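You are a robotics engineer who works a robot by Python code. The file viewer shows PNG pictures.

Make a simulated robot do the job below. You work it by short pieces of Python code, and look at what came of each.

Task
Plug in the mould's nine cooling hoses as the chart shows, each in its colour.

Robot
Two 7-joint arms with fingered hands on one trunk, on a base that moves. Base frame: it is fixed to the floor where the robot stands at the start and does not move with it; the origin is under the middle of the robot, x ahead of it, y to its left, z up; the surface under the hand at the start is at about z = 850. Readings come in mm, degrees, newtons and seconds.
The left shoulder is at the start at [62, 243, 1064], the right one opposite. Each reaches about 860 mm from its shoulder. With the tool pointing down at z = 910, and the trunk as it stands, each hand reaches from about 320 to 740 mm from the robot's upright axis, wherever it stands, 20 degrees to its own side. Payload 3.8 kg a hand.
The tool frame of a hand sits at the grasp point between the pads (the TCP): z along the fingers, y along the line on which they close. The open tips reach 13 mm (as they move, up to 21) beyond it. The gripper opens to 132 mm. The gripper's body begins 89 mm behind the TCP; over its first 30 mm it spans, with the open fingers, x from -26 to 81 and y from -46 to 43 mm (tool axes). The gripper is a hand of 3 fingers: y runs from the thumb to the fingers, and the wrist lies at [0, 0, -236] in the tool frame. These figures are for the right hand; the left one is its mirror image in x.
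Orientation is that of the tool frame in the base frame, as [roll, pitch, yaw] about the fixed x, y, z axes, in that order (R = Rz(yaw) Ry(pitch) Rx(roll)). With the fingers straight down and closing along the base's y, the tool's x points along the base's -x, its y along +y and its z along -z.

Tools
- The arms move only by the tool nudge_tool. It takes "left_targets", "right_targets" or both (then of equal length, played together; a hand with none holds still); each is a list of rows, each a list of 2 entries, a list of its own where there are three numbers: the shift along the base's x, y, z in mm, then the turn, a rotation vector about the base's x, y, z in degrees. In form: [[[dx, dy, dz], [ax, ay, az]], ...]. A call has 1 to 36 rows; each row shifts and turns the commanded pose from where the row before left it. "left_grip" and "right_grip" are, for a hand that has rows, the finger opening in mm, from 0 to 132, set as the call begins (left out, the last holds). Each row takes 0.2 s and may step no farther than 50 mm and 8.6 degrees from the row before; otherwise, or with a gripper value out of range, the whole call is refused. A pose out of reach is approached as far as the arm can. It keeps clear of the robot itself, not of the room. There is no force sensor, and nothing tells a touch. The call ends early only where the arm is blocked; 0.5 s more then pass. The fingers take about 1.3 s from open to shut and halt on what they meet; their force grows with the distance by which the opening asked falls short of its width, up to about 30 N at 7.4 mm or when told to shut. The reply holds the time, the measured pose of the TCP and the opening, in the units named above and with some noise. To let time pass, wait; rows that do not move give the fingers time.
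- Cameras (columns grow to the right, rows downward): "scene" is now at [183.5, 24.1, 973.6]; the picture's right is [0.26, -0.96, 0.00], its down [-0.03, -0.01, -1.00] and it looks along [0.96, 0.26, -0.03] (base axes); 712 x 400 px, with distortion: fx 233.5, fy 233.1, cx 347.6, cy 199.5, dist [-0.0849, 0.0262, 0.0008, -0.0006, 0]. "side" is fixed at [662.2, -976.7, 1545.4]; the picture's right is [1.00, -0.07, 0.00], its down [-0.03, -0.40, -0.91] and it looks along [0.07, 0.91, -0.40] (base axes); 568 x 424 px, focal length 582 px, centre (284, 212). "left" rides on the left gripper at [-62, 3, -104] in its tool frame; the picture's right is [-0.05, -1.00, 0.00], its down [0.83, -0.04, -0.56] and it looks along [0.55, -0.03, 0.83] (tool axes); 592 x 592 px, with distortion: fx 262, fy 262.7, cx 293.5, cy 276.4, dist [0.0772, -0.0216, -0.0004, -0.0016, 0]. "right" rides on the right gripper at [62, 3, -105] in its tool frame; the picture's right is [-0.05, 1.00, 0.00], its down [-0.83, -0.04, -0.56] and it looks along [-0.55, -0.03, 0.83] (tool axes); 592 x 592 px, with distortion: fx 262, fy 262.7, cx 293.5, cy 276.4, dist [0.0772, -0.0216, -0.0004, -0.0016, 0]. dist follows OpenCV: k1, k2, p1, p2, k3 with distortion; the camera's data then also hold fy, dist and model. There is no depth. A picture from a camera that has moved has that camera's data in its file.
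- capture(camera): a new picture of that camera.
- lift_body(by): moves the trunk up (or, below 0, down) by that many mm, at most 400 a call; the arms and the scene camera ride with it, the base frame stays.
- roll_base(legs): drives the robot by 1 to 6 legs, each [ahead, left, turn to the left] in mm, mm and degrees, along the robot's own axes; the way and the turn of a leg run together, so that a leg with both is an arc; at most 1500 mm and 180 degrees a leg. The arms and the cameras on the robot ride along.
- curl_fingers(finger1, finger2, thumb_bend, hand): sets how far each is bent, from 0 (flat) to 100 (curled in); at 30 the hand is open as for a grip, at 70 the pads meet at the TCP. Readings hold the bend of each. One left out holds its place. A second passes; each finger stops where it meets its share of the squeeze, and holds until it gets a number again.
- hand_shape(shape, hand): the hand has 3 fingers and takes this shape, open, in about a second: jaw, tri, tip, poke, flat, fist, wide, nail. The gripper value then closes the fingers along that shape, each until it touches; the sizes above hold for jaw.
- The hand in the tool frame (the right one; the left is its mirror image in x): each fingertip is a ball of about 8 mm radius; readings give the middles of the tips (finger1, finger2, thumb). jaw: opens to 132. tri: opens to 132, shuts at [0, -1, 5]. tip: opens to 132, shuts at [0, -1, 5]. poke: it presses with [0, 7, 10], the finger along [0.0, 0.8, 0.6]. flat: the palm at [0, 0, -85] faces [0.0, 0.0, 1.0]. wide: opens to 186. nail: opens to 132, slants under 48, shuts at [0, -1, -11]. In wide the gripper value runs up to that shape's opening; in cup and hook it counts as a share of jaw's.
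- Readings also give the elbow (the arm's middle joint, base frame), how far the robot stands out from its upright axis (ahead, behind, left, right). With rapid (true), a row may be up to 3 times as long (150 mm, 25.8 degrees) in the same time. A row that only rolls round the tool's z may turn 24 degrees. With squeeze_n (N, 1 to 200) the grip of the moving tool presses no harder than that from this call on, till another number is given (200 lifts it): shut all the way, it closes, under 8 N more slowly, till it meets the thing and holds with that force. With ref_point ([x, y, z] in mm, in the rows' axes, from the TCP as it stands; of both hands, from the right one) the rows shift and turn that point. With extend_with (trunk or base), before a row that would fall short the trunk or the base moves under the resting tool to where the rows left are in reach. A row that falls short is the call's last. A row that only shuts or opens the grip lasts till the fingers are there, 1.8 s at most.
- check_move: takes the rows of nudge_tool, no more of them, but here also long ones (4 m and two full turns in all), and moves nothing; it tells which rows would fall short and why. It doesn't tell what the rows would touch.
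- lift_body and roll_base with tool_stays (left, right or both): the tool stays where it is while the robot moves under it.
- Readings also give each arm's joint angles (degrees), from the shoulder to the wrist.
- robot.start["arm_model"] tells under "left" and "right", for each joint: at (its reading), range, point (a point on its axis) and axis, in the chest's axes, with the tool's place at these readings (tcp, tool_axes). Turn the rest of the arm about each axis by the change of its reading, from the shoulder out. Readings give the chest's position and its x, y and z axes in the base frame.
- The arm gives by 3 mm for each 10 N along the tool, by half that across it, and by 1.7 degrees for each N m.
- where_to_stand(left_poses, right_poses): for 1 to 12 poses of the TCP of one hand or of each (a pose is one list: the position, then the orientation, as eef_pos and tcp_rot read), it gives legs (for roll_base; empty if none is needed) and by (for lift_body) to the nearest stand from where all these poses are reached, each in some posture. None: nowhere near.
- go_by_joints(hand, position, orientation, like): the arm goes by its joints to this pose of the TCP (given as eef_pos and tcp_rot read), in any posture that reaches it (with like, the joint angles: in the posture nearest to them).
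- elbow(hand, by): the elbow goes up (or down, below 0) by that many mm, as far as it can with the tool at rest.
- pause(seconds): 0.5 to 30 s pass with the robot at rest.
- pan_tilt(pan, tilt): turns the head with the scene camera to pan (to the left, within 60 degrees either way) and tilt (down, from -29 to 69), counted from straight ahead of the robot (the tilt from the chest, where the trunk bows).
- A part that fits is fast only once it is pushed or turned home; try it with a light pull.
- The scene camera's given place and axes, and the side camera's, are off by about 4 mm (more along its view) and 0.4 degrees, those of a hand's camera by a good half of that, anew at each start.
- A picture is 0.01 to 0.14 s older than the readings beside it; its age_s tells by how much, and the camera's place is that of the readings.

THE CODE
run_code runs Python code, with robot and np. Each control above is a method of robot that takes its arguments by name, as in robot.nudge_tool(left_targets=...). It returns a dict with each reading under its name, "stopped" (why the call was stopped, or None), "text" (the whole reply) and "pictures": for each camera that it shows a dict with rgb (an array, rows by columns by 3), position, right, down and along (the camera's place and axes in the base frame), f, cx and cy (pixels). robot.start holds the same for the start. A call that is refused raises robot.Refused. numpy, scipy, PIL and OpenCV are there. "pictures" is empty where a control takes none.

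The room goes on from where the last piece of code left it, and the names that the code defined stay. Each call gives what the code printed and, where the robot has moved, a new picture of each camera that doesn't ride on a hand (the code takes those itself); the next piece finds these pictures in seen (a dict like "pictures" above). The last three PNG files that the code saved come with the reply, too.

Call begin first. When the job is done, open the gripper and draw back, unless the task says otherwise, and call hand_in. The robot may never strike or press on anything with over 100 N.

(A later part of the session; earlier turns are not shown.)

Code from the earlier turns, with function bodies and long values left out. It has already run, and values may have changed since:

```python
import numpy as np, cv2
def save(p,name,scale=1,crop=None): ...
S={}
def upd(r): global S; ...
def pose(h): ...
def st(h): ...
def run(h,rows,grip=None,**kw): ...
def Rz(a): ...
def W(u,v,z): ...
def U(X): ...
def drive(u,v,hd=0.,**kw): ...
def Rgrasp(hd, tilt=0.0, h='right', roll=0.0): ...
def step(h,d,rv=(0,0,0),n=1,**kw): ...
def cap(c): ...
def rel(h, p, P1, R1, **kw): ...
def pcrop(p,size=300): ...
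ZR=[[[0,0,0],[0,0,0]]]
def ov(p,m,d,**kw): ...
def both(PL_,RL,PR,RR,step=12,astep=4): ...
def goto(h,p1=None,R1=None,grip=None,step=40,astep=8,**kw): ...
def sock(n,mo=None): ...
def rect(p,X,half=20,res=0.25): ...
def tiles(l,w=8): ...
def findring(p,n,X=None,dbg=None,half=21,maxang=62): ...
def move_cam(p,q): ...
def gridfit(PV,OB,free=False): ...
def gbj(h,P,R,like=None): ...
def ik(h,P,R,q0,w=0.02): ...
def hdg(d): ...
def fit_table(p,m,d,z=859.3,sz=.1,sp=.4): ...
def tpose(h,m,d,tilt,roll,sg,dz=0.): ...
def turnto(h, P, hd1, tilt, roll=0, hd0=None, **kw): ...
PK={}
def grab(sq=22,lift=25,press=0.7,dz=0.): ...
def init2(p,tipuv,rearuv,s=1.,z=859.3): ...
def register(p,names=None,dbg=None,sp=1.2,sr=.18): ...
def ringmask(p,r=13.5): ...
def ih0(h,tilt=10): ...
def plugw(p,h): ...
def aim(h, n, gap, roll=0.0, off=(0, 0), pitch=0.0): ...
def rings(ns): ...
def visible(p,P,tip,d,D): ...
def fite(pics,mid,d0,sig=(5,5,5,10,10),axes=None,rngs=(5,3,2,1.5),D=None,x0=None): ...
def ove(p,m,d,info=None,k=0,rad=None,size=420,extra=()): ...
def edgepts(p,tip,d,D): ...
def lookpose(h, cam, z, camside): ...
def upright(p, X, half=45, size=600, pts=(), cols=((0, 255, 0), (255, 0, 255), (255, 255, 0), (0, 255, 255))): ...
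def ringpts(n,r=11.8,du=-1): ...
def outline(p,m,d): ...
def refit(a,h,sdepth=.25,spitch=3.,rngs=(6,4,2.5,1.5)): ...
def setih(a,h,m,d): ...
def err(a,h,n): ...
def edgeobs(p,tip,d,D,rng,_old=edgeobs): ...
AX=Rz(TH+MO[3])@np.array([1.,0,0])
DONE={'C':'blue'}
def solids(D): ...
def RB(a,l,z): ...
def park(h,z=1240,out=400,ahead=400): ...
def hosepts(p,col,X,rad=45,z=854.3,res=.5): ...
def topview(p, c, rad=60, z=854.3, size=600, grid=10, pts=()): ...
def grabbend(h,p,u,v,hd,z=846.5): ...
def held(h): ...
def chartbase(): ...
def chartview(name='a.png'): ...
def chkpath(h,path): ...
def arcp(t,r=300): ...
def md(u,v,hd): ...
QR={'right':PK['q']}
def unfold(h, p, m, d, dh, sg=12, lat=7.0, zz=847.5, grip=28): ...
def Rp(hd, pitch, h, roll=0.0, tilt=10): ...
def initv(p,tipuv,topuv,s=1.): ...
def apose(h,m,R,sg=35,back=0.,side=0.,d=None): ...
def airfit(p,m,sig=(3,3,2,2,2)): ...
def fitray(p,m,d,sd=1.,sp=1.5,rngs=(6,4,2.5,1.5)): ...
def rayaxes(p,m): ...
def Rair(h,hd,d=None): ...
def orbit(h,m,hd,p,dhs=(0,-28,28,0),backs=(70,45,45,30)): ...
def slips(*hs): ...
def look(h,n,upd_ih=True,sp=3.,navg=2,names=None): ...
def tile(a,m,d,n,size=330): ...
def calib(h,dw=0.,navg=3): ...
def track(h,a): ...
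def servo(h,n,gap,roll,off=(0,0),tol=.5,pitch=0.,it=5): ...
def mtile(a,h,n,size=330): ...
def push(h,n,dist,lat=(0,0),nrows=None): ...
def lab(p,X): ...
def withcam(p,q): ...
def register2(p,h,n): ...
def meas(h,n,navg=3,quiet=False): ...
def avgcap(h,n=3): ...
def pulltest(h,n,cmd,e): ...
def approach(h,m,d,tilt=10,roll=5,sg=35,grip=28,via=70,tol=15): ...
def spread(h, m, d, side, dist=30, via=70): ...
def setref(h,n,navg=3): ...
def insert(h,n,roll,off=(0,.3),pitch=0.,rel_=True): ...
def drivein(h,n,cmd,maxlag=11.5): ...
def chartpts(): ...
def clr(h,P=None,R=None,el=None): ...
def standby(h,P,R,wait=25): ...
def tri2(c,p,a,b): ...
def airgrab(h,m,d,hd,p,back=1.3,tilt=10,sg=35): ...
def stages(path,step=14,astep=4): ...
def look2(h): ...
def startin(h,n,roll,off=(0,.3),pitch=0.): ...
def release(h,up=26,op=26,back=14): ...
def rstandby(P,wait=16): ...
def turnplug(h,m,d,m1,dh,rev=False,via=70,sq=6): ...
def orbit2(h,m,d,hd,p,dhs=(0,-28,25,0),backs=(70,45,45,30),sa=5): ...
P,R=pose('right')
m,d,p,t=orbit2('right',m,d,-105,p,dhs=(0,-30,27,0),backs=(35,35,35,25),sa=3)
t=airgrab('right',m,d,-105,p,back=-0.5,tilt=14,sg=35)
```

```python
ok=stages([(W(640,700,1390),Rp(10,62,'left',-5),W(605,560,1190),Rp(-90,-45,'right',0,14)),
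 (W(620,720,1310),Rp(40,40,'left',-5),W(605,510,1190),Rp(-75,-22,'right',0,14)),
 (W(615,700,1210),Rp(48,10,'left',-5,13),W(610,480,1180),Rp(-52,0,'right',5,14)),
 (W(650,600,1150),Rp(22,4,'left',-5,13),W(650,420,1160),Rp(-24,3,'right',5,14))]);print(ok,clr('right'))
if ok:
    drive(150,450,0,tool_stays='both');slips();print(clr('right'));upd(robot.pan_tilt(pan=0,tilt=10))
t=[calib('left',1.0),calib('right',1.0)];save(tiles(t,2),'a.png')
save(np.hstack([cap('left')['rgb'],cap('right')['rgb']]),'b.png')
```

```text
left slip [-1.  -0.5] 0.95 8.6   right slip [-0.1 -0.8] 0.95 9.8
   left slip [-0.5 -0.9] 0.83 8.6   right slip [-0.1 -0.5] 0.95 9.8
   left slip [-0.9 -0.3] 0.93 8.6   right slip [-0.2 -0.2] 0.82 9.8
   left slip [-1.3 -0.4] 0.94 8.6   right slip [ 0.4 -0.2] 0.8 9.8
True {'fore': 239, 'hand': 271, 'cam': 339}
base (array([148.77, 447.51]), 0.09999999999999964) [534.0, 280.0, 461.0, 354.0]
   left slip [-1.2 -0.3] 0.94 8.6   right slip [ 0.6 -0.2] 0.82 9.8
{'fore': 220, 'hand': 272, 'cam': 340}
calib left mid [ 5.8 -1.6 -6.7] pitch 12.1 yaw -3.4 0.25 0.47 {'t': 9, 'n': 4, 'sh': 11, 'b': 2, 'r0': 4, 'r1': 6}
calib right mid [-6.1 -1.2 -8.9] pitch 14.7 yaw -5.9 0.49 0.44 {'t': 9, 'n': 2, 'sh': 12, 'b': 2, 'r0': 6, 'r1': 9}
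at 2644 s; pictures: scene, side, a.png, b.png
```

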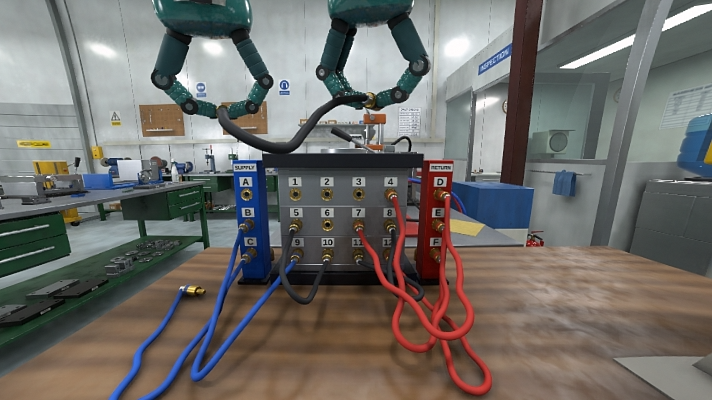

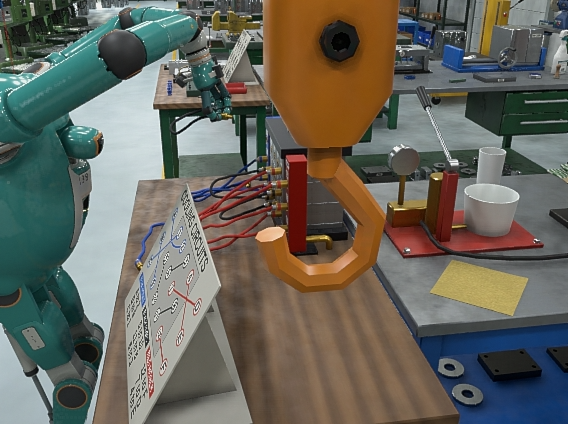

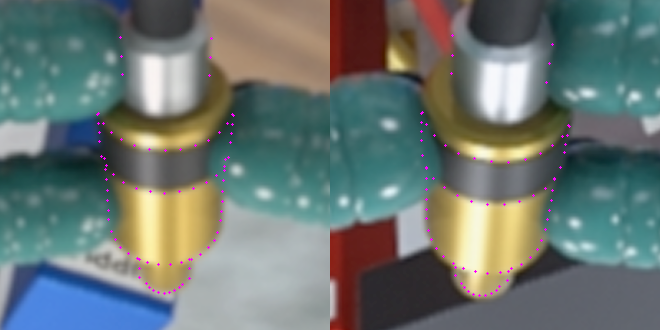

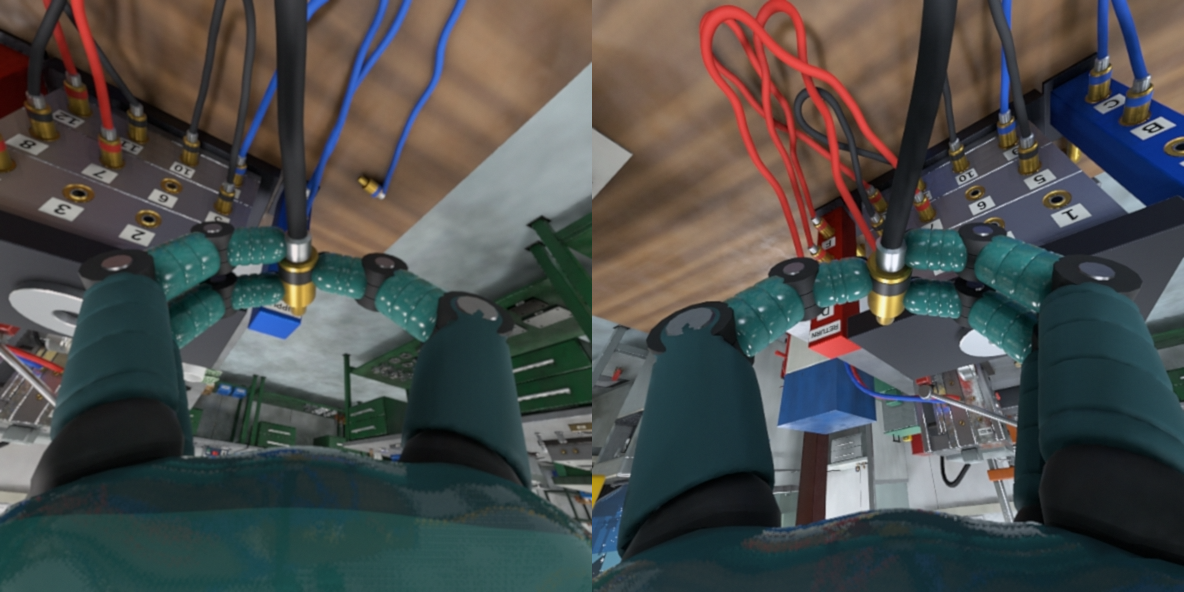

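```python
P,R=aim('left','6',32,roll=-5,pitch=2)
ok=stages([(P+[0,0,60]-15*AX,R,W(690,350,1130),Rp(-20,0,'right',8,14)),(P,R,W(700,345,1092),Rp(-20,0,'right',8,14))]);print(clr('right'))
if ok:
    calib('left',0.);res,cmd,e,t=insert('left','6',-5,pitch=2.);print(res);slips('right')
    save(tiles(t,5),'a.png')
```

```text
left slip [-1.2  0.1] 0.87 8.6   right slip [ 0.5 -0.9] 0.83 9.4
   left slip [-0.7 -0.4] 0.84 8.6   right slip [ 0.7 -1.1] 0.81 9.3
{'fore': 160, 'hand': 207, 'cam': 240}
calib left mid [ 5.7 -1.6 -6.6] pitch 14.0 yaw -3.7 0.15 0.39 {'t': 9, 'n': 4, 'sh': 10, 'b': 3, 'r0': 6, 'r1': 3}
  6: e=[-31.7  -0.2   0.1] ang=[ 0.4 -0.1] obs=6 sh=[ 0.3 -0.4  0.6] slip=0.1 cc=1.00 op=8.6
  6: e=[-14.3  -0.3   1.2] ang=[0.1 2. ] obs=6 sh=[ 0.6 -1.1  1. ] slip=0.1 cc=0.99 op=8.6
ref ['6'] [ 0.63 -1.15  1.07 -0.01 -0.02 -0.01] 0.0
  6: e=[-14.3  -0.3   1.2] ang=[0.1 2. ] obs=6,L sh=[0. 0. 0.] slip=0.1 cc=0.99 op=8.6
  6: e=[-1.3 -0.4  0.3] ang=[0.2 2.1] obs= sh=[0. 0. 0.] slip=0.1 cc=0.98 op=8.1
no rings
noservo
   right slip [ 0.6 -1. ] 0.83 9.5
at 2656 s; pictures: scene, side, a.png
```

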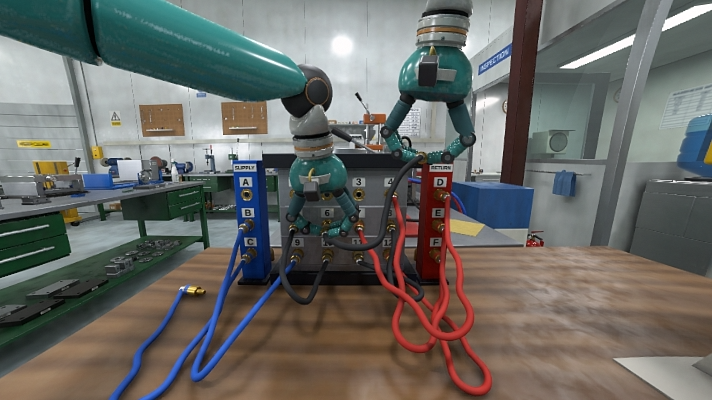

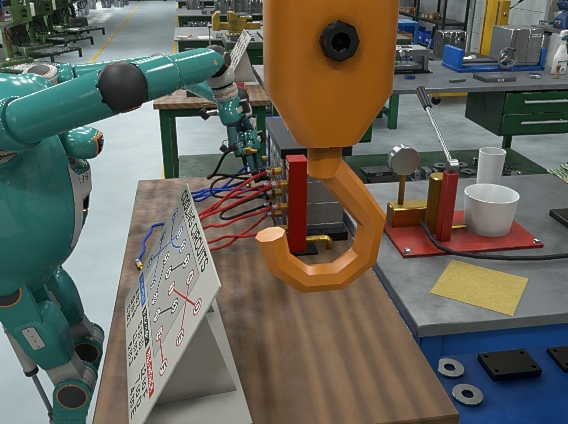

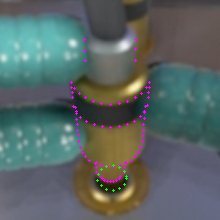

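```python
a,e,an=meas('left','6');save(np.hstack([mtile(a,'left','6',592),a['rgb']]),'a.png')
```

```text
  6: e=[-1.5 -0.3 -0.1] ang=[0.2 2. ] obs=L sh=[-0.1  0.  -0.4] slip=-0.1 cc=0.99 op=8.1
at 2657 s; pictures: scene, side, a.png
```

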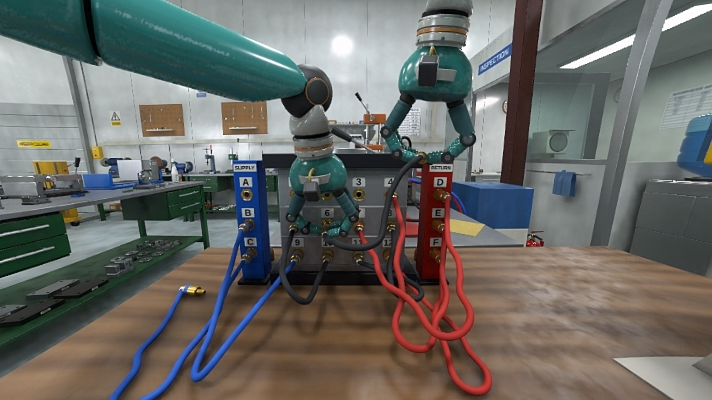

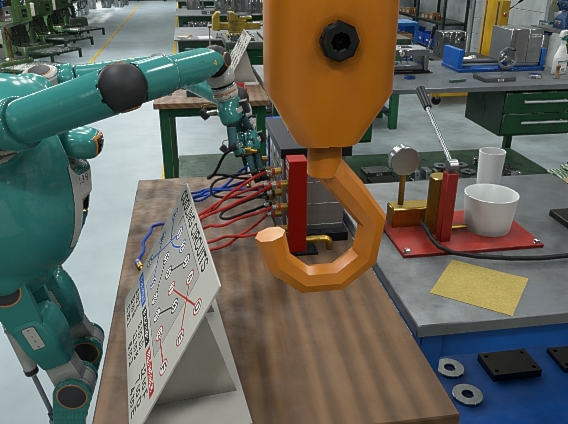

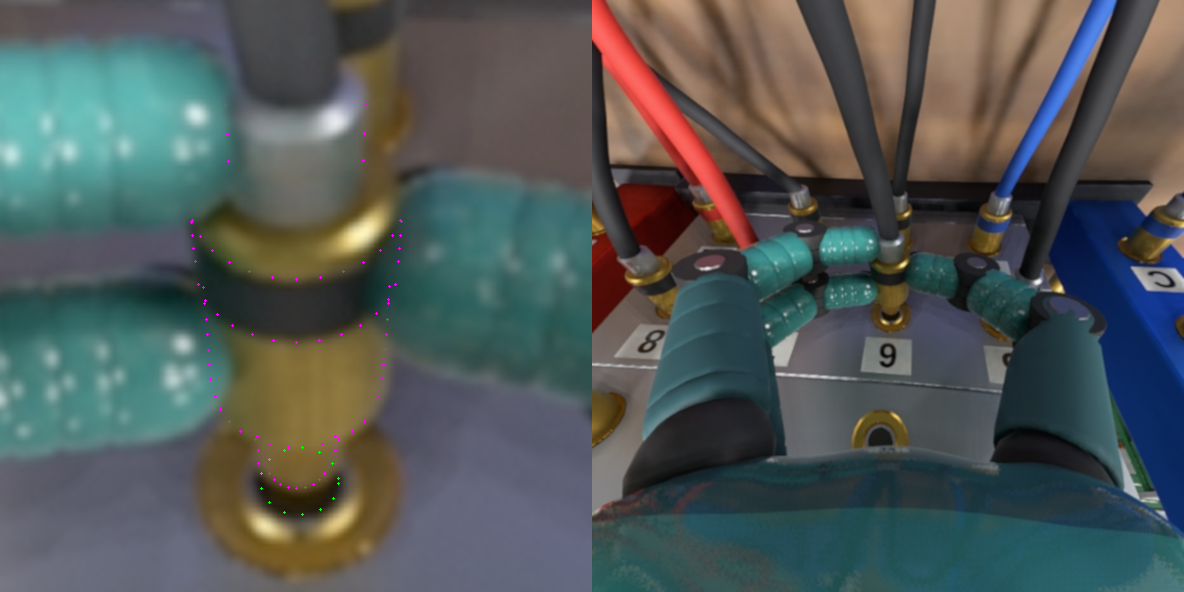

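```python
def finish(h,n,e,off=(0,.3)):
    cmd=e[0]+6.5;a,e,an=push(h,n,6.5,(off[0]-e[1],off[1]-e[2]));t=[mtile(a,h,n,220)]
    res,cmd,e,t2=drivein(h,n,cmd);t+=t2;print(res)
    if res=='seat':
        ok,a=pulltest(h,n,cmd,e)
        if not ok: res='out'
    return res,cmd,e,t
res,cmd,e,t=finish('left','6',e);slips('right');save(tiles(t,4),'a.png')
```

```text
6: e=[ 4.6  0.2 -0.4] ang=[0.1 2. ] obs=L sh=[-0.2  0.5 -0.7] slip=-0.3 cc=0.94 op=8.1
  6: e=[ 6.3 -0.1  0.2] ang=[0.1 2.1] obs=L sh=[-0.2  1.  -0.6] slip=-0.4 cc=0.93 op=8.1
     cmd 8.5 lag 2.2
  6: e=[ 9.9  0.1 -0.4] ang=[-0.  2.] obs=2 sh=[-0.1  0.4 -1.6] slip=-0.5 cc=0.92 op=8.0
     cmd 12.0 lag 2.1
  6: e=[12.1 -0.2 -0.6] ang=[0.  1.9] obs=2 sh=[-0.1  0.1 -1.2] slip=-0.8 cc=0.98 op=8.1
     cmd 15.5 lag 3.4
  6: e=[13.2 -0.4 -0.3] ang=[-0.1  1.9] obs=2,L sh=[ 0.5  0.  -1.1] slip=-0.9 cc=0.99 op=8.1
     cmd 19.0 lag 5.8
  6: e=[17.2 -0.3 -0. ] ang=[0.  1.9] obs=2,L sh=[ 0.3  0.6 -1.3] slip=-0.9 cc=0.92 op=8.1
     cmd 21.5 lag 4.3
  6: e=[17.9 -0.3 -0.1] ang=[-0.   1.9] obs=2,L sh=[ 0.9  0.2 -0.7] slip=-1.0 cc=0.96 op=8.3
     cmd 24.0 lag 6.1
  6: e=[18.1 -0.3 -0.2] ang=[-0.1  1.8] obs=2,L sh=[ 0.9  0.2 -0.7] slip=-0.9 cc=0.97 op=8.6
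     cmd 26.5 lag 8.4
seat
  6: e=[17.4  0.2  0.5] ang=[-0.   2.3] obs=2,L sh=[ 0.8  0.2 -0.4] slip=0.3 cc=0.96 op=7.9
pull test 18.1 -> 17.4 HOLDS
   right slip [ 0. -1.] 0.83 9.2
at 2673 s; pictures: scene, side, a.png
```

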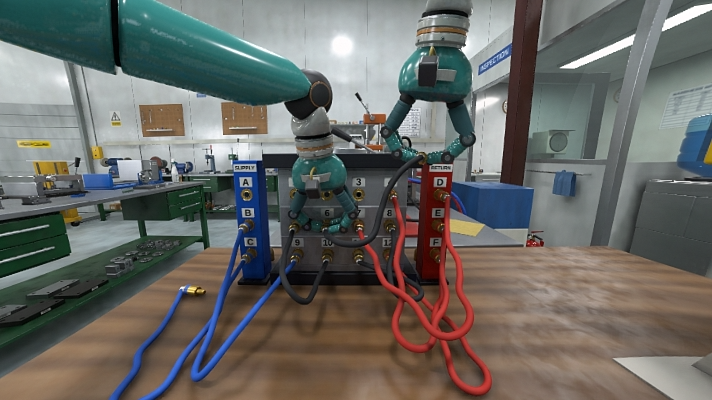

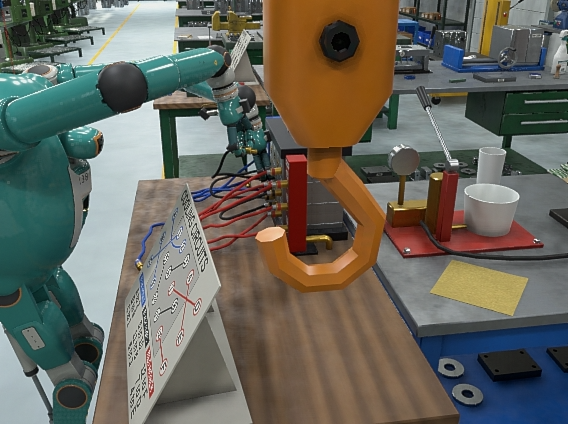

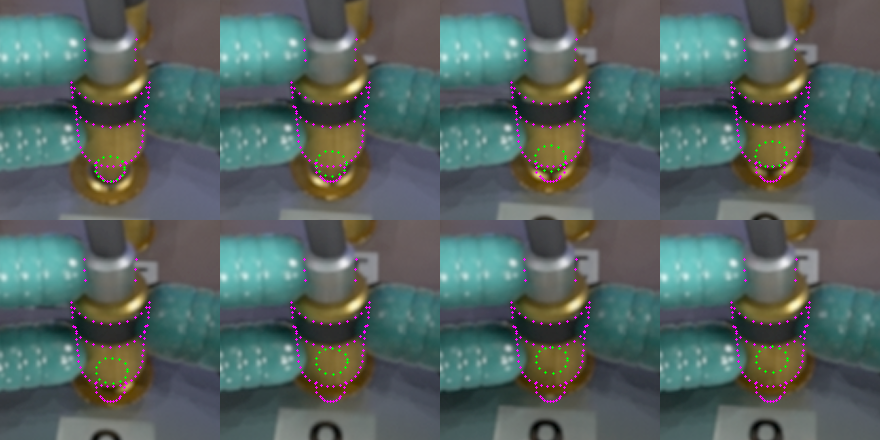

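```python
DONE['6']='black';release('left',op=23,back=8)
goto('left',W(600,600,1130),Rp(0,0,'left',-5),step=30);goto('left',W(560,700,1230),None,step=35,grip=30)
goto('right',W(700,420,1075),Rp(-3,0,'right',-3,14),step=15,astep=4);slips('right')
drive(150,560,0,tool_stays='right');print(clr('right'))
calib('right',0.4);P,R=aim('right','3',33,roll=-4,pitch=2.5);goto('right',P,R,step=15,astep=4);tt=calib('right',0.);a,e,an=meas('right','3');st('right')
save(np.hstack([cv2.resize(tt,(592,592)),a['rgb']]),'a.png')
```

```text
right slip [-0.4 -1. ] 0.82 9.1
base (array([149.94, 566.72]), -0.10000000000000053) [571.0, 280.0, 549.0, 432.0]
{'fore': 185, 'hand': 281, 'cam': 301}
calib right mid [-6.3 -1.6 -8.6] pitch 11.6 yaw -6.2 0.44 0.47 {'t': 9, 'n': 5, 'sh': 10, 'b': 2, 'r0': 5, 'r1': 9}
!! SHORT right 9.5 0.9 [105.0, 47.1, -88.5, 81.4, 92.1, -78.0, -40.5]
calib right mid [-6.3 -1.6 -8.5] pitch 12.2 yaw -6.0 0.34 0.4 {'t': 0, 'n': 3, 'sh': 13, 'b': 2, 'r0': 6, 'r1': 8}
  3: e=[-34.   -1.    8.1] ang=[0.1 2.6] obs=2,3 sh=[-0.9 -0.2 -0.3] slip=0.0 cc=0.98 op=9.4
right t 2689.2 [ 687.2  486.4 1033.2] [-174.2   14.4 -167.8] open 9.4 J [105.   47.1 -88.5  81.4  92.1 -77.9 -40.5] elb [ 446.8  260.1 1287.5]
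at 2689 s; pictures: scene, side, a.png
```

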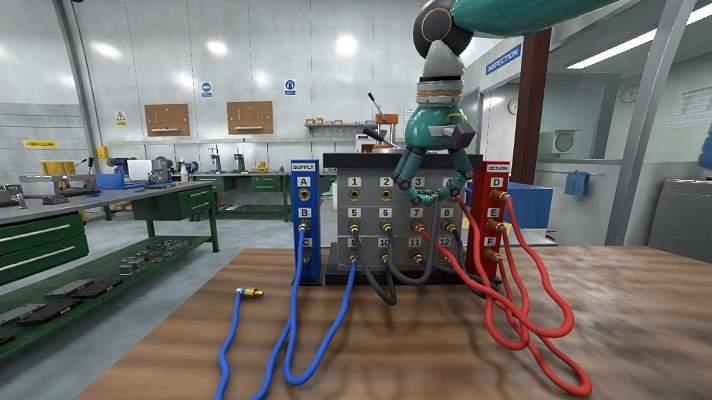

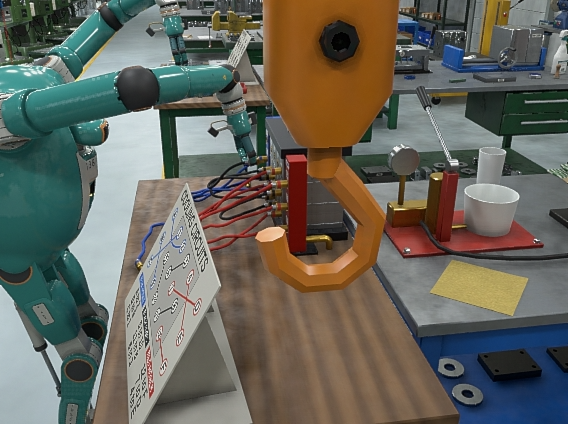

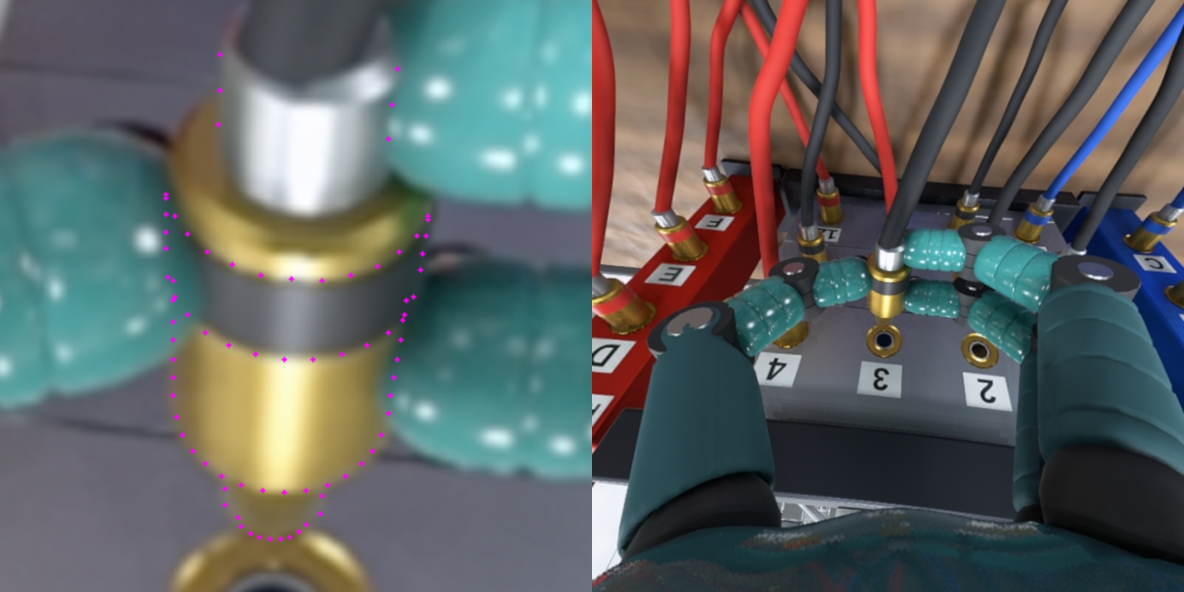

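```python
def insert2(h,n,roll,pitch):
    res,cmd,e,t=insert(h,n,roll,pitch=pitch)
    if res=='noservo' and np.hypot(e[1],e[2]-.3)<1.1 and -4.5<e[0]<-.5: print('lined up by kinematics');res,cmd,e,t2=finish(h,n,e);t+=t2
    return res,cmd,e,t
res,cmd,e,t=insert2('right','3',-4,4.3);print(res);save(tiles(t,5),'a.png')
```

```text
3: e=[-34.  -1.   8.] ang=[0.1 2.6] obs=2,3 sh=[-0.9 -0.2 -0.3] slip=-0.0 cc=1.00 op=9.4
  3: e=[-15.1  -1.1   0.1] ang=[-0.  4.] obs=3 sh=[-0.2 -0.2 -0.4] slip=0.2 cc=0.58 op=9.4
  3: e=[-13.4   0.7   1.1] ang=[-0.   4.7] obs=3 sh=[-0.1 -0.  -0.3] slip=-0.2 cc=0.53 op=9.4
ref ['3'] [-0.09  0.08 -0.16  0.    0.    0.  ] 0.0
  3: e=[-13.3   0.8   1.3] ang=[-0.   4.7] obs=3,L sh=[ 0. -0. -0.] slip=-0.2 cc=0.51 op=9.4
  3: e=[-1.5 -0.  -0.2] ang=[-0.   4.2] obs=L sh=[-0.1 -0.2 -0.7] slip=-0.4 cc=0.54 op=9.4
  3: e=[ 4.9 -0.4 -0.2] ang=[-0.1  4.4] obs= sh=[0. 0. 0.] slip=-0.3 cc=0.56 op=9.1
  3: e=[7.  1.  0.2] ang=[0.  4.3] obs= sh=[0. 0. 0.] slip=-0.3 cc=0.59 op=9.1
     cmd 9.5 lag 2.6
  3: e=[10.   1.3 -0.9] ang=[-0.   4.2] obs= sh=[0. 0. 0.] slip=-0.6 cc=0.55 op=9.0
     cmd 13.0 lag 3.1
  3: e=[12.4  0.1  1.1] ang=[-0.   4.3] obs=L sh=[-0.  -0.7 -0.1] slip=-0.8 cc=0.57 op=9.0
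     cmd 16.5 lag 4.2
  3: e=[14.   0.3  0.9] ang=[-0.1  4. ] obs=L sh=[ 0.2 -0.4  0.5] slip=-1.0 cc=0.57 op=9.2
     cmd 20.0 lag 6.1
  3: e=[17.9  0.4  1.2] ang=[-0.  4.] obs=1 sh=[0.  0.1 0.1] slip=-0.9 cc=0.53 op=9.2
     cmd 22.5 lag 4.6
  3: e=[18.1  0.4  1.2] ang=[-0.   3.9] obs=1 sh=[0.  0.  0.1] slip=-1.1 cc=0.50 op=9.2
     cmd 25.0 lag 7.0
  3: e=[19.   1.1  0.8] ang=[0.  3.8] obs=1 sh=[ 1.  -0.5 -0. ] slip=-1.2 cc=0.53 op=9.1
     cmd 27.5 lag 8.6
seat
  3: e=[16.5 -0.3  1.8] ang=[-0.1  4.4] obs=1,L sh=[ 0.5 -0.5  0.8] slip=-0.0 cc=0.56 op=8.7
pull test 19.0 -> 16.5 CAME OUT
out
at 2714 s; pictures: scene, side, a.png
```

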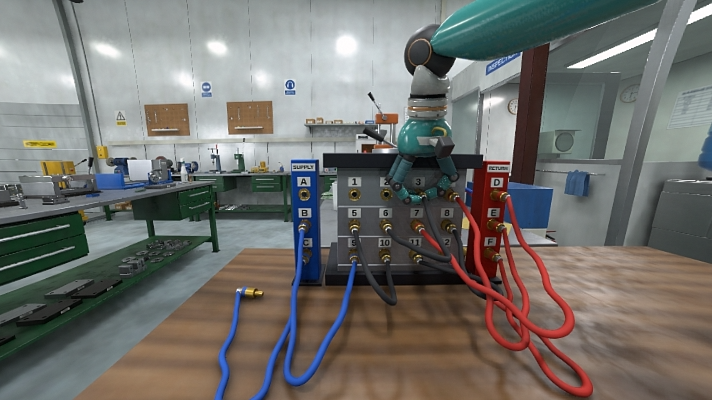

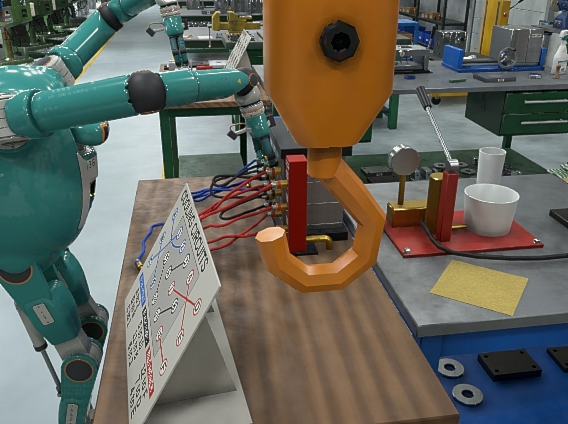

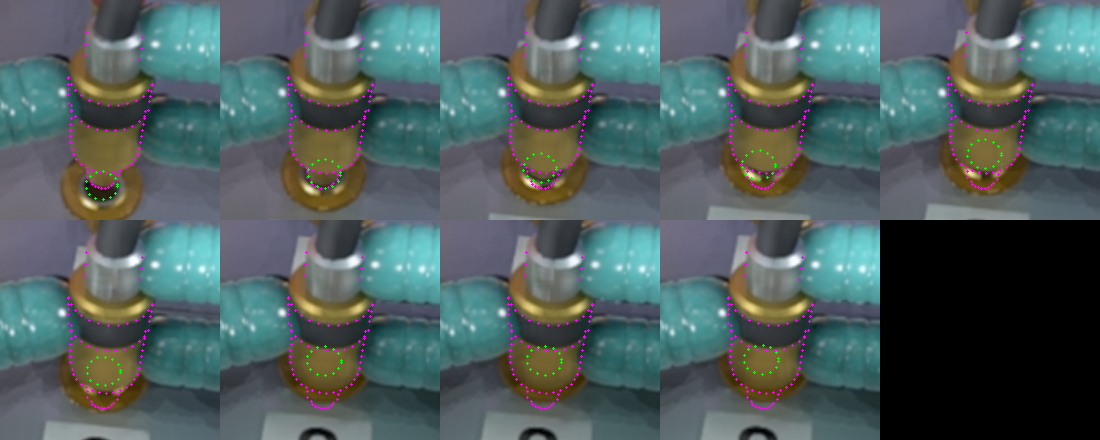

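```python
a,e,an=meas('right','3');t=[mtile(a,'right','3',330)];print(U(a['tp']).round(1))
a,e,an=push('right','3',-1.8);t.append(mtile(a,'right','3',330));print(U(a['tp']).round(1))
a,e,an=push('right','3',5.);t.append(mtile(a,'right','3',330));print(U(a['tp']).round(1));save(tiles(t,3),'a.png')
```

```text
3: e=[16.8  0.1  1.3] ang=[-0.1  4.4] obs=1 sh=[ 0.7 -0.2  0.3] slip=-0.0 cc=0.57 op=8.7
[ 777.2  429.6 1024.5]
  3: e=[16.4 -0.3  1.6] ang=[-0.1  4.4] obs=1,L sh=[ 0.6 -0.5  0.8] slip=-0.0 cc=0.56 op=8.7
[ 776.8  429.1 1024.8]
  3: e=[16.9 -0.3  1.1] ang=[-0.   4.1] obs=1 sh=[ 0.2 -0.3 -0.3] slip=-0.4 cc=0.54 op=8.9
[ 777.3  429.1 1024.4]
at 2718 s; pictures: scene, side, a.png
```

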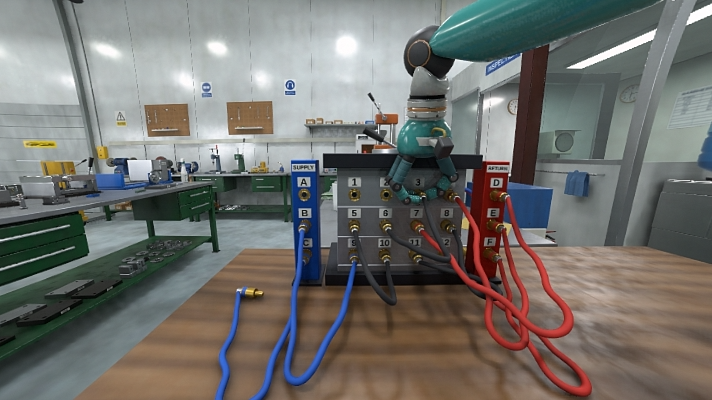

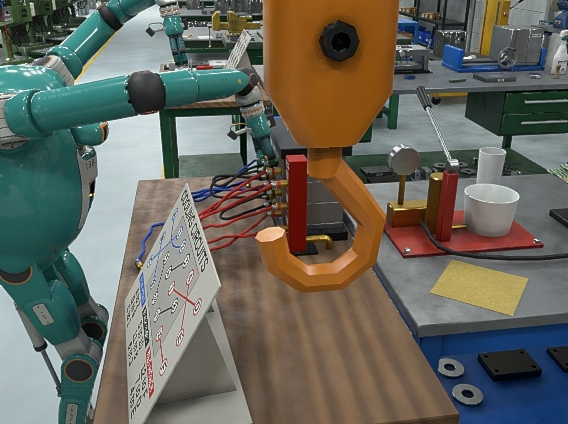

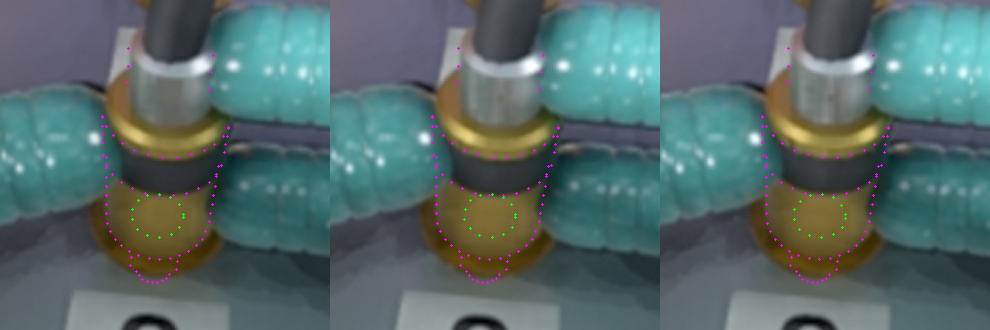

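```python
DONE['3']='black';release('right',op=23);goto('right',W(560,350,1280),Rp(0,0,'right',5),step=35,grip=30)
drive(142,592,0);upd(robot.pan_tilt(pan=5,tilt=22))
goto('left',W(690,760,1150),Rgrasp(40,10,'left'),step=30);upd(robot.hand_shape(shape='jaw',hand='left'));run('left',ZR,grip=60)
goto('left',W(715,770,1030),Rgrasp(75,12,'left'),step=30);st('left')
p=cap('left');save(np.hstack([topview(p,(680,730),150,854,592,20),p['rgb']]),'a.png')
```

```text
base (array([137.44, 587.92]), -0.20000000000000018) [431.0, 280.0, 550.0, 511.0]
!! SHORT left 6.2 0.3 [115.6, 50.7, -85.5, 73.5, 103.7, -96.1, -4.1]
left t 2733.3 [ 650.   825.9 1029.2] [179.7 -12.3  80.4] open 59.9 J [107.3  42.7 -94.4  67.3 100.5 -88.2  29.8] elb [ 392.8  940.4 1292.1]
at 2733 s; pictures: scene, side, a.png
```

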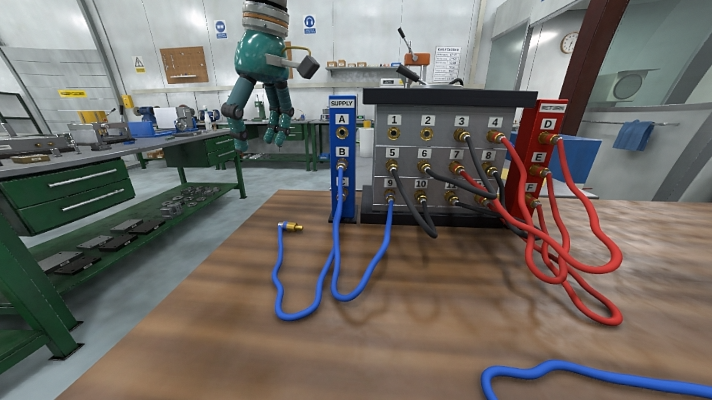

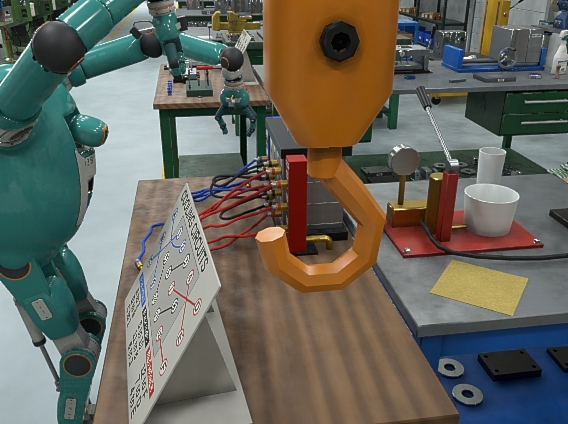

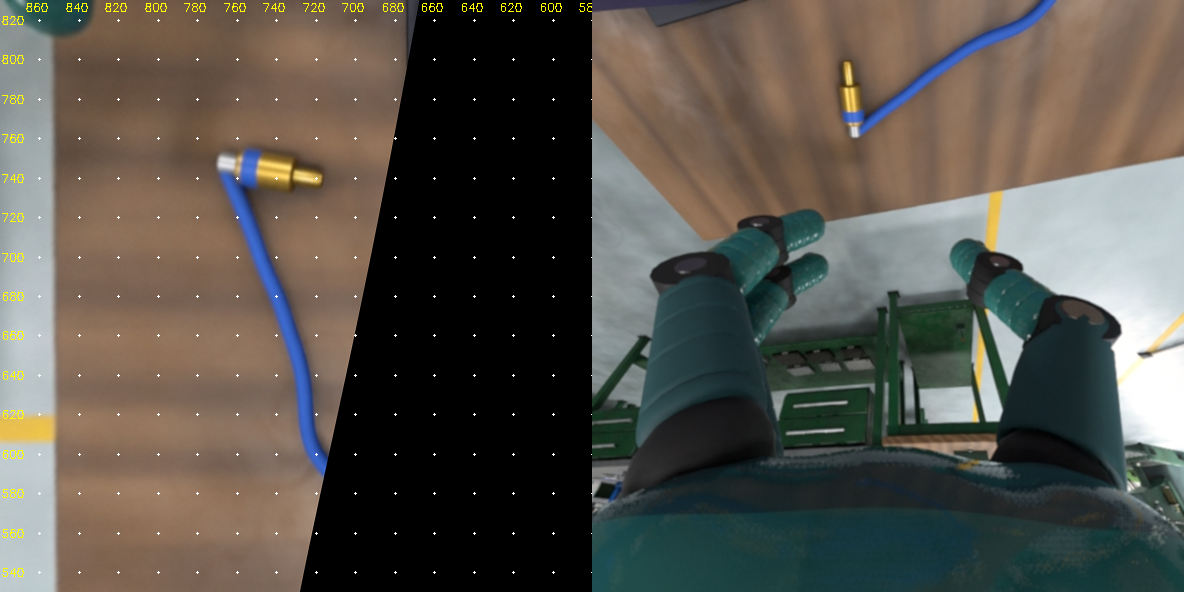

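```python
def turnplug(h,m,d,m1,dh,rev=False,via=70,sq=6,sg=32):
    o=180 if rev else 0;R=Rgrasp(hdg(d)+o,0,h);m0=m
    goto(h,m+[0,0,via],R,grip=25);p=cap(h);m,d,e=fit_table(p,m,d);print('hi',U(m).round(1),round(hdg(d),1),round(e,2));t=[ov(p,m,d,size=330)]
    if e>.62 or np.linalg.norm(m-m0)>15: print('BAD fit, stay');return t
    R=Rgrasp(hdg(d)+o,0,h);P=m-(sg-30)*d;P[2]=885;rel(h,p,P,R,step=20);p=cap(h);P[2]=867.5;rel(h,p,P,R,step=6);t.append(pcrop(cap(h),330))
    run(h,ZR,grip=0,squeeze_n=sq);upd(robot.pause(seconds=1.5));print(S[h+'_opening']);t.append(pcrop(cap(h),330))
    P,R=pose(h);D=m1-m;D[2]=1.;goto(h,m+D+Rz(dh)@(P-m),Rz(dh)@R,step=7,astep=4);t.append(pcrop(cap(h),330))
    run(h,ZR,grip=27);upd(robot.pause(seconds=.5));t.append(pcrop(cap(h),330));step(h,[0,0,60],n=4);return t
t=turnplug('left',*md(744,746,-98),W(755,765,859.3),88,rev=True,sg=24);st('left')
goto('left',W(735,775,1000),Rgrasp(60,0,'left'),step=25);goto('left',W(735,775,1000),Rgrasp(-5,10,'left'),step=25)
p=cap('left');t.append(topview(p,(730,750),110,854,330,20));save(tiles(t,3),'a.png')
```

```text
hi [743.2 744.5 859.2] -98.1 0.41
12.5
left t 2747.6 [694.8 824.2 928.7] [180.    0.3 174.6] open 26.4 J [ 96.3  33.7 -94.4  44.1 108.2 -78.4 107.4] elb [ 411.2  911.6 1213.9]
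at 2753 s; pictures: scene, side, a.png
```

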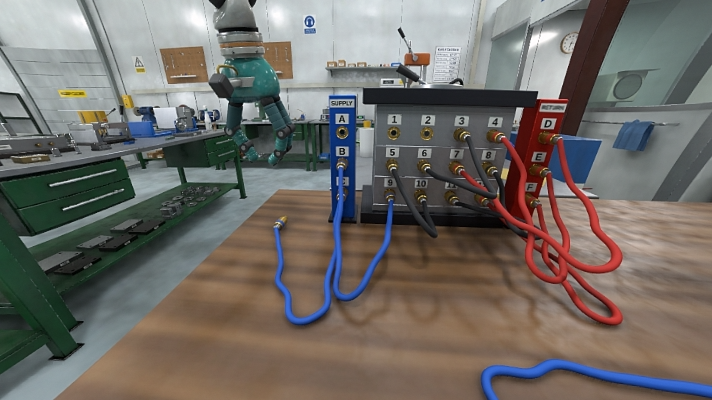

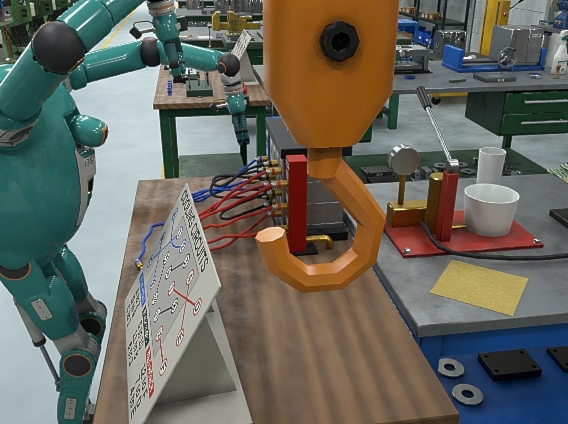

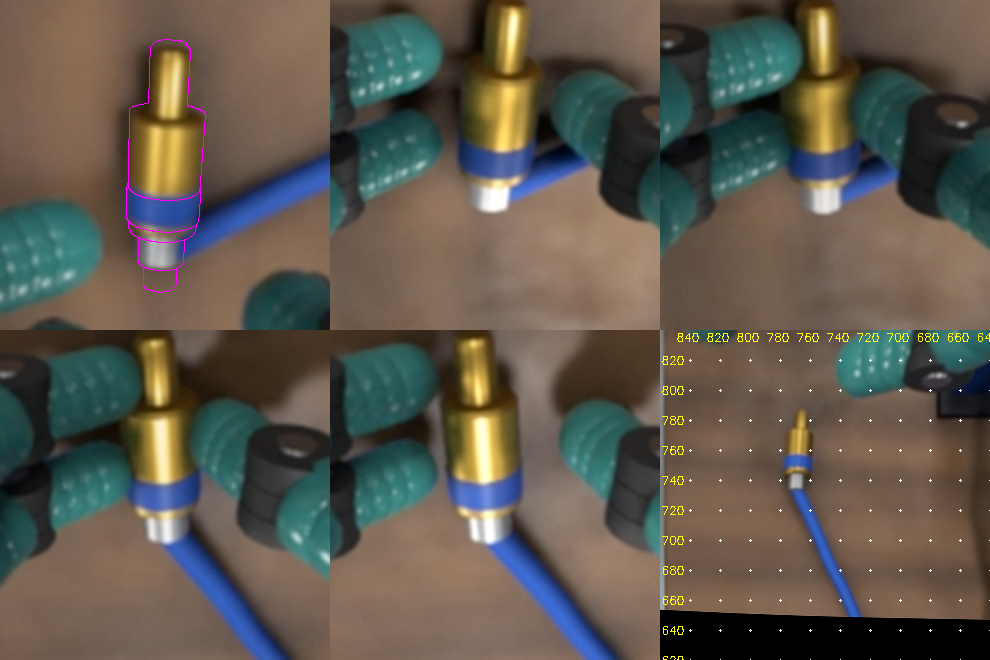

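```python
upd(robot.hand_shape(shape='nail',hand='left'));run('left',ZR,grip=40)
t=approach('left',*md(757,767,-3),16,5,35.5);st('left')
if PK:
    t+=grab(sq=23,lift=25);QR['left']=PK['q'];ih0('left',16);upd(robot.pause(seconds=1));slips('left');t.append(calib('left',1.5))
save(tiles(t,3),'a.png')
```

```text
hi [753.7 767.8 859.2] -3.6 0.47
lo [751.6 767.5 859.1] -3.4 0.59
left t 2759.1 [686.2 825.5 874. ] [175.  -16.2   2.6] open 28.8 J [ 85.9  47.7 -87.6  73.9  86.7 -57.3 -46.4] elb [ 376.2 1000.2 1186.1]
at [753.55 768.33 859.06] -3.1 0.54 z 853.3 854.0
z 851.2 10.5 [[-12.4, 12.1, -11.0], [11.6, 13.5, -11.2], [-0.1, -15.3, -13.1]]
9.2 [[-11.9, 11.5, -10.8], [11.6, 13.5, -11.2], [-0.2, -15.0, -12.4]]
   left slip [-0.  0.] 1.0 9.2
calib left mid [ 5.7 -1.  -7.9] pitch 16.6 yaw -1.9 0.32 0.39 {'t': 9, 'n': 2, 'sh': 11, 'b': 3, 'r0': 7, 'r1': 8}
at 2768 s; pictures: scene, side, a.png
```

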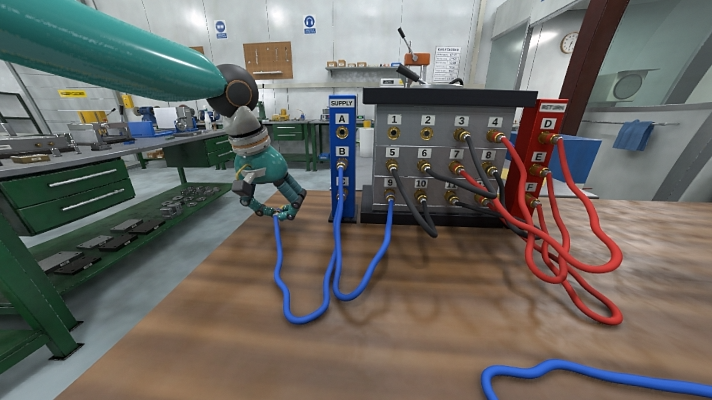

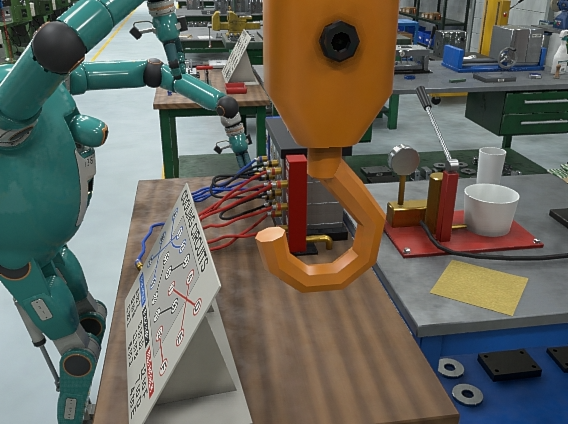

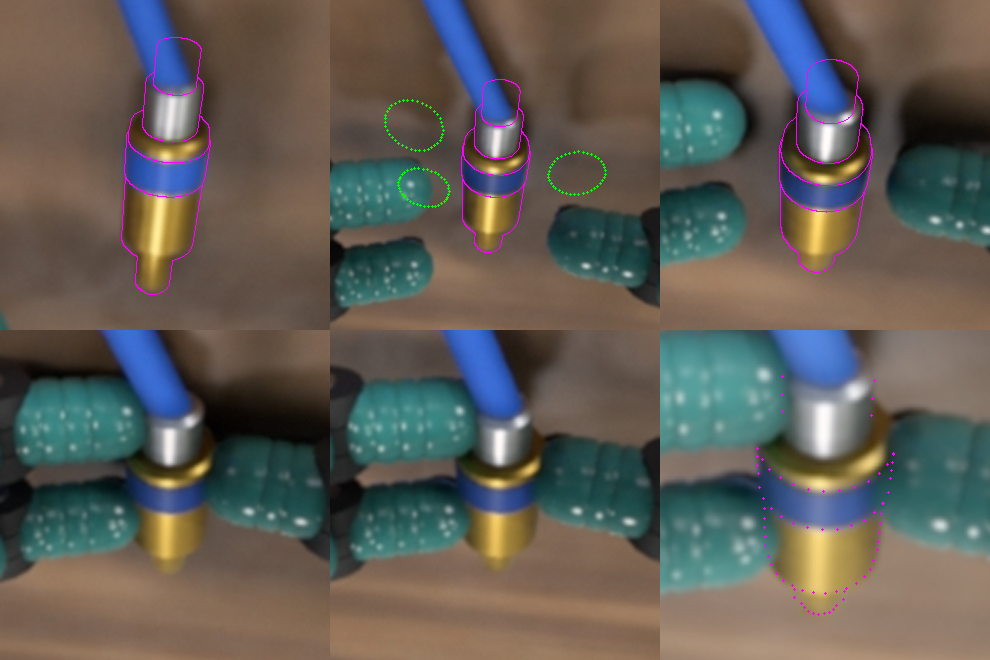

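```python
goto('left',W(710,750,1040),Rp(5,0,'left',-5,16),step=14);slips('left')
goto('left',W(690,640,1095),Rp(5,0,'left',-5,16),step=14);slips('left')
drive(150,490,0,tool_stays='left');print(clr('right'));upd(robot.pan_tilt(pan=5,tilt=15))
goto('left',W(700,555,1075),Rp(2,0,'left',-5,16),step=14);slips('left');calib('left',0.6)
P,R=aim('left','1',33,roll=-5,pitch=2.5);goto('left',P,R,step=15,astep=4);tt=calib('left',0.);a,e,an=meas('left','1');st('left')
save(np.hstack([cv2.resize(tt,(592,592)),a['rgb']]),'a.png')
```

```text
left slip [-0.2 -0.1] 0.99 9.1
   left slip [-0.3  0. ] 0.98 8.9
base (array([155.13, 488.23]), 0.09999999999999964) [556.0, 280.0, 470.0, 512.0]
{'fore': 284, 'hand': 190, 'cam': 284}
   left slip [-0.7  0.4] 0.97 8.9
calib left mid [ 6.2 -1.1 -7.5] pitch 16.3 yaw -1.9 0.33 0.36 {'t': 9, 'n': 2, 'sh': 7, 'b': 2, 'r0': 9, 'r1': 8}
calib left mid [ 6.3 -1.  -7.5] pitch 16.2 yaw -2.0 0.29 0.38 {'t': 9, 'n': 4, 'sh': 9, 'b': 4, 'r0': 10, 'r1': 8}
  1: e=[-33.8   0.6   0.6] ang=[0.1 2.8] obs=1 sh=[ 0.1 -0.6  0.1] slip=0.0 cc=1.00 op=8.9
left t 2784.9 [ 678.4  607.2 1025.8] [175.5 -19.1   4.3] open 8.9 J [103.7  43.1 -84.4  84.6  88.4 -71.4 -26.2] elb [ 414.7  851.9 1273.9]
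at 2785 s; pictures: scene, side, a.png
```

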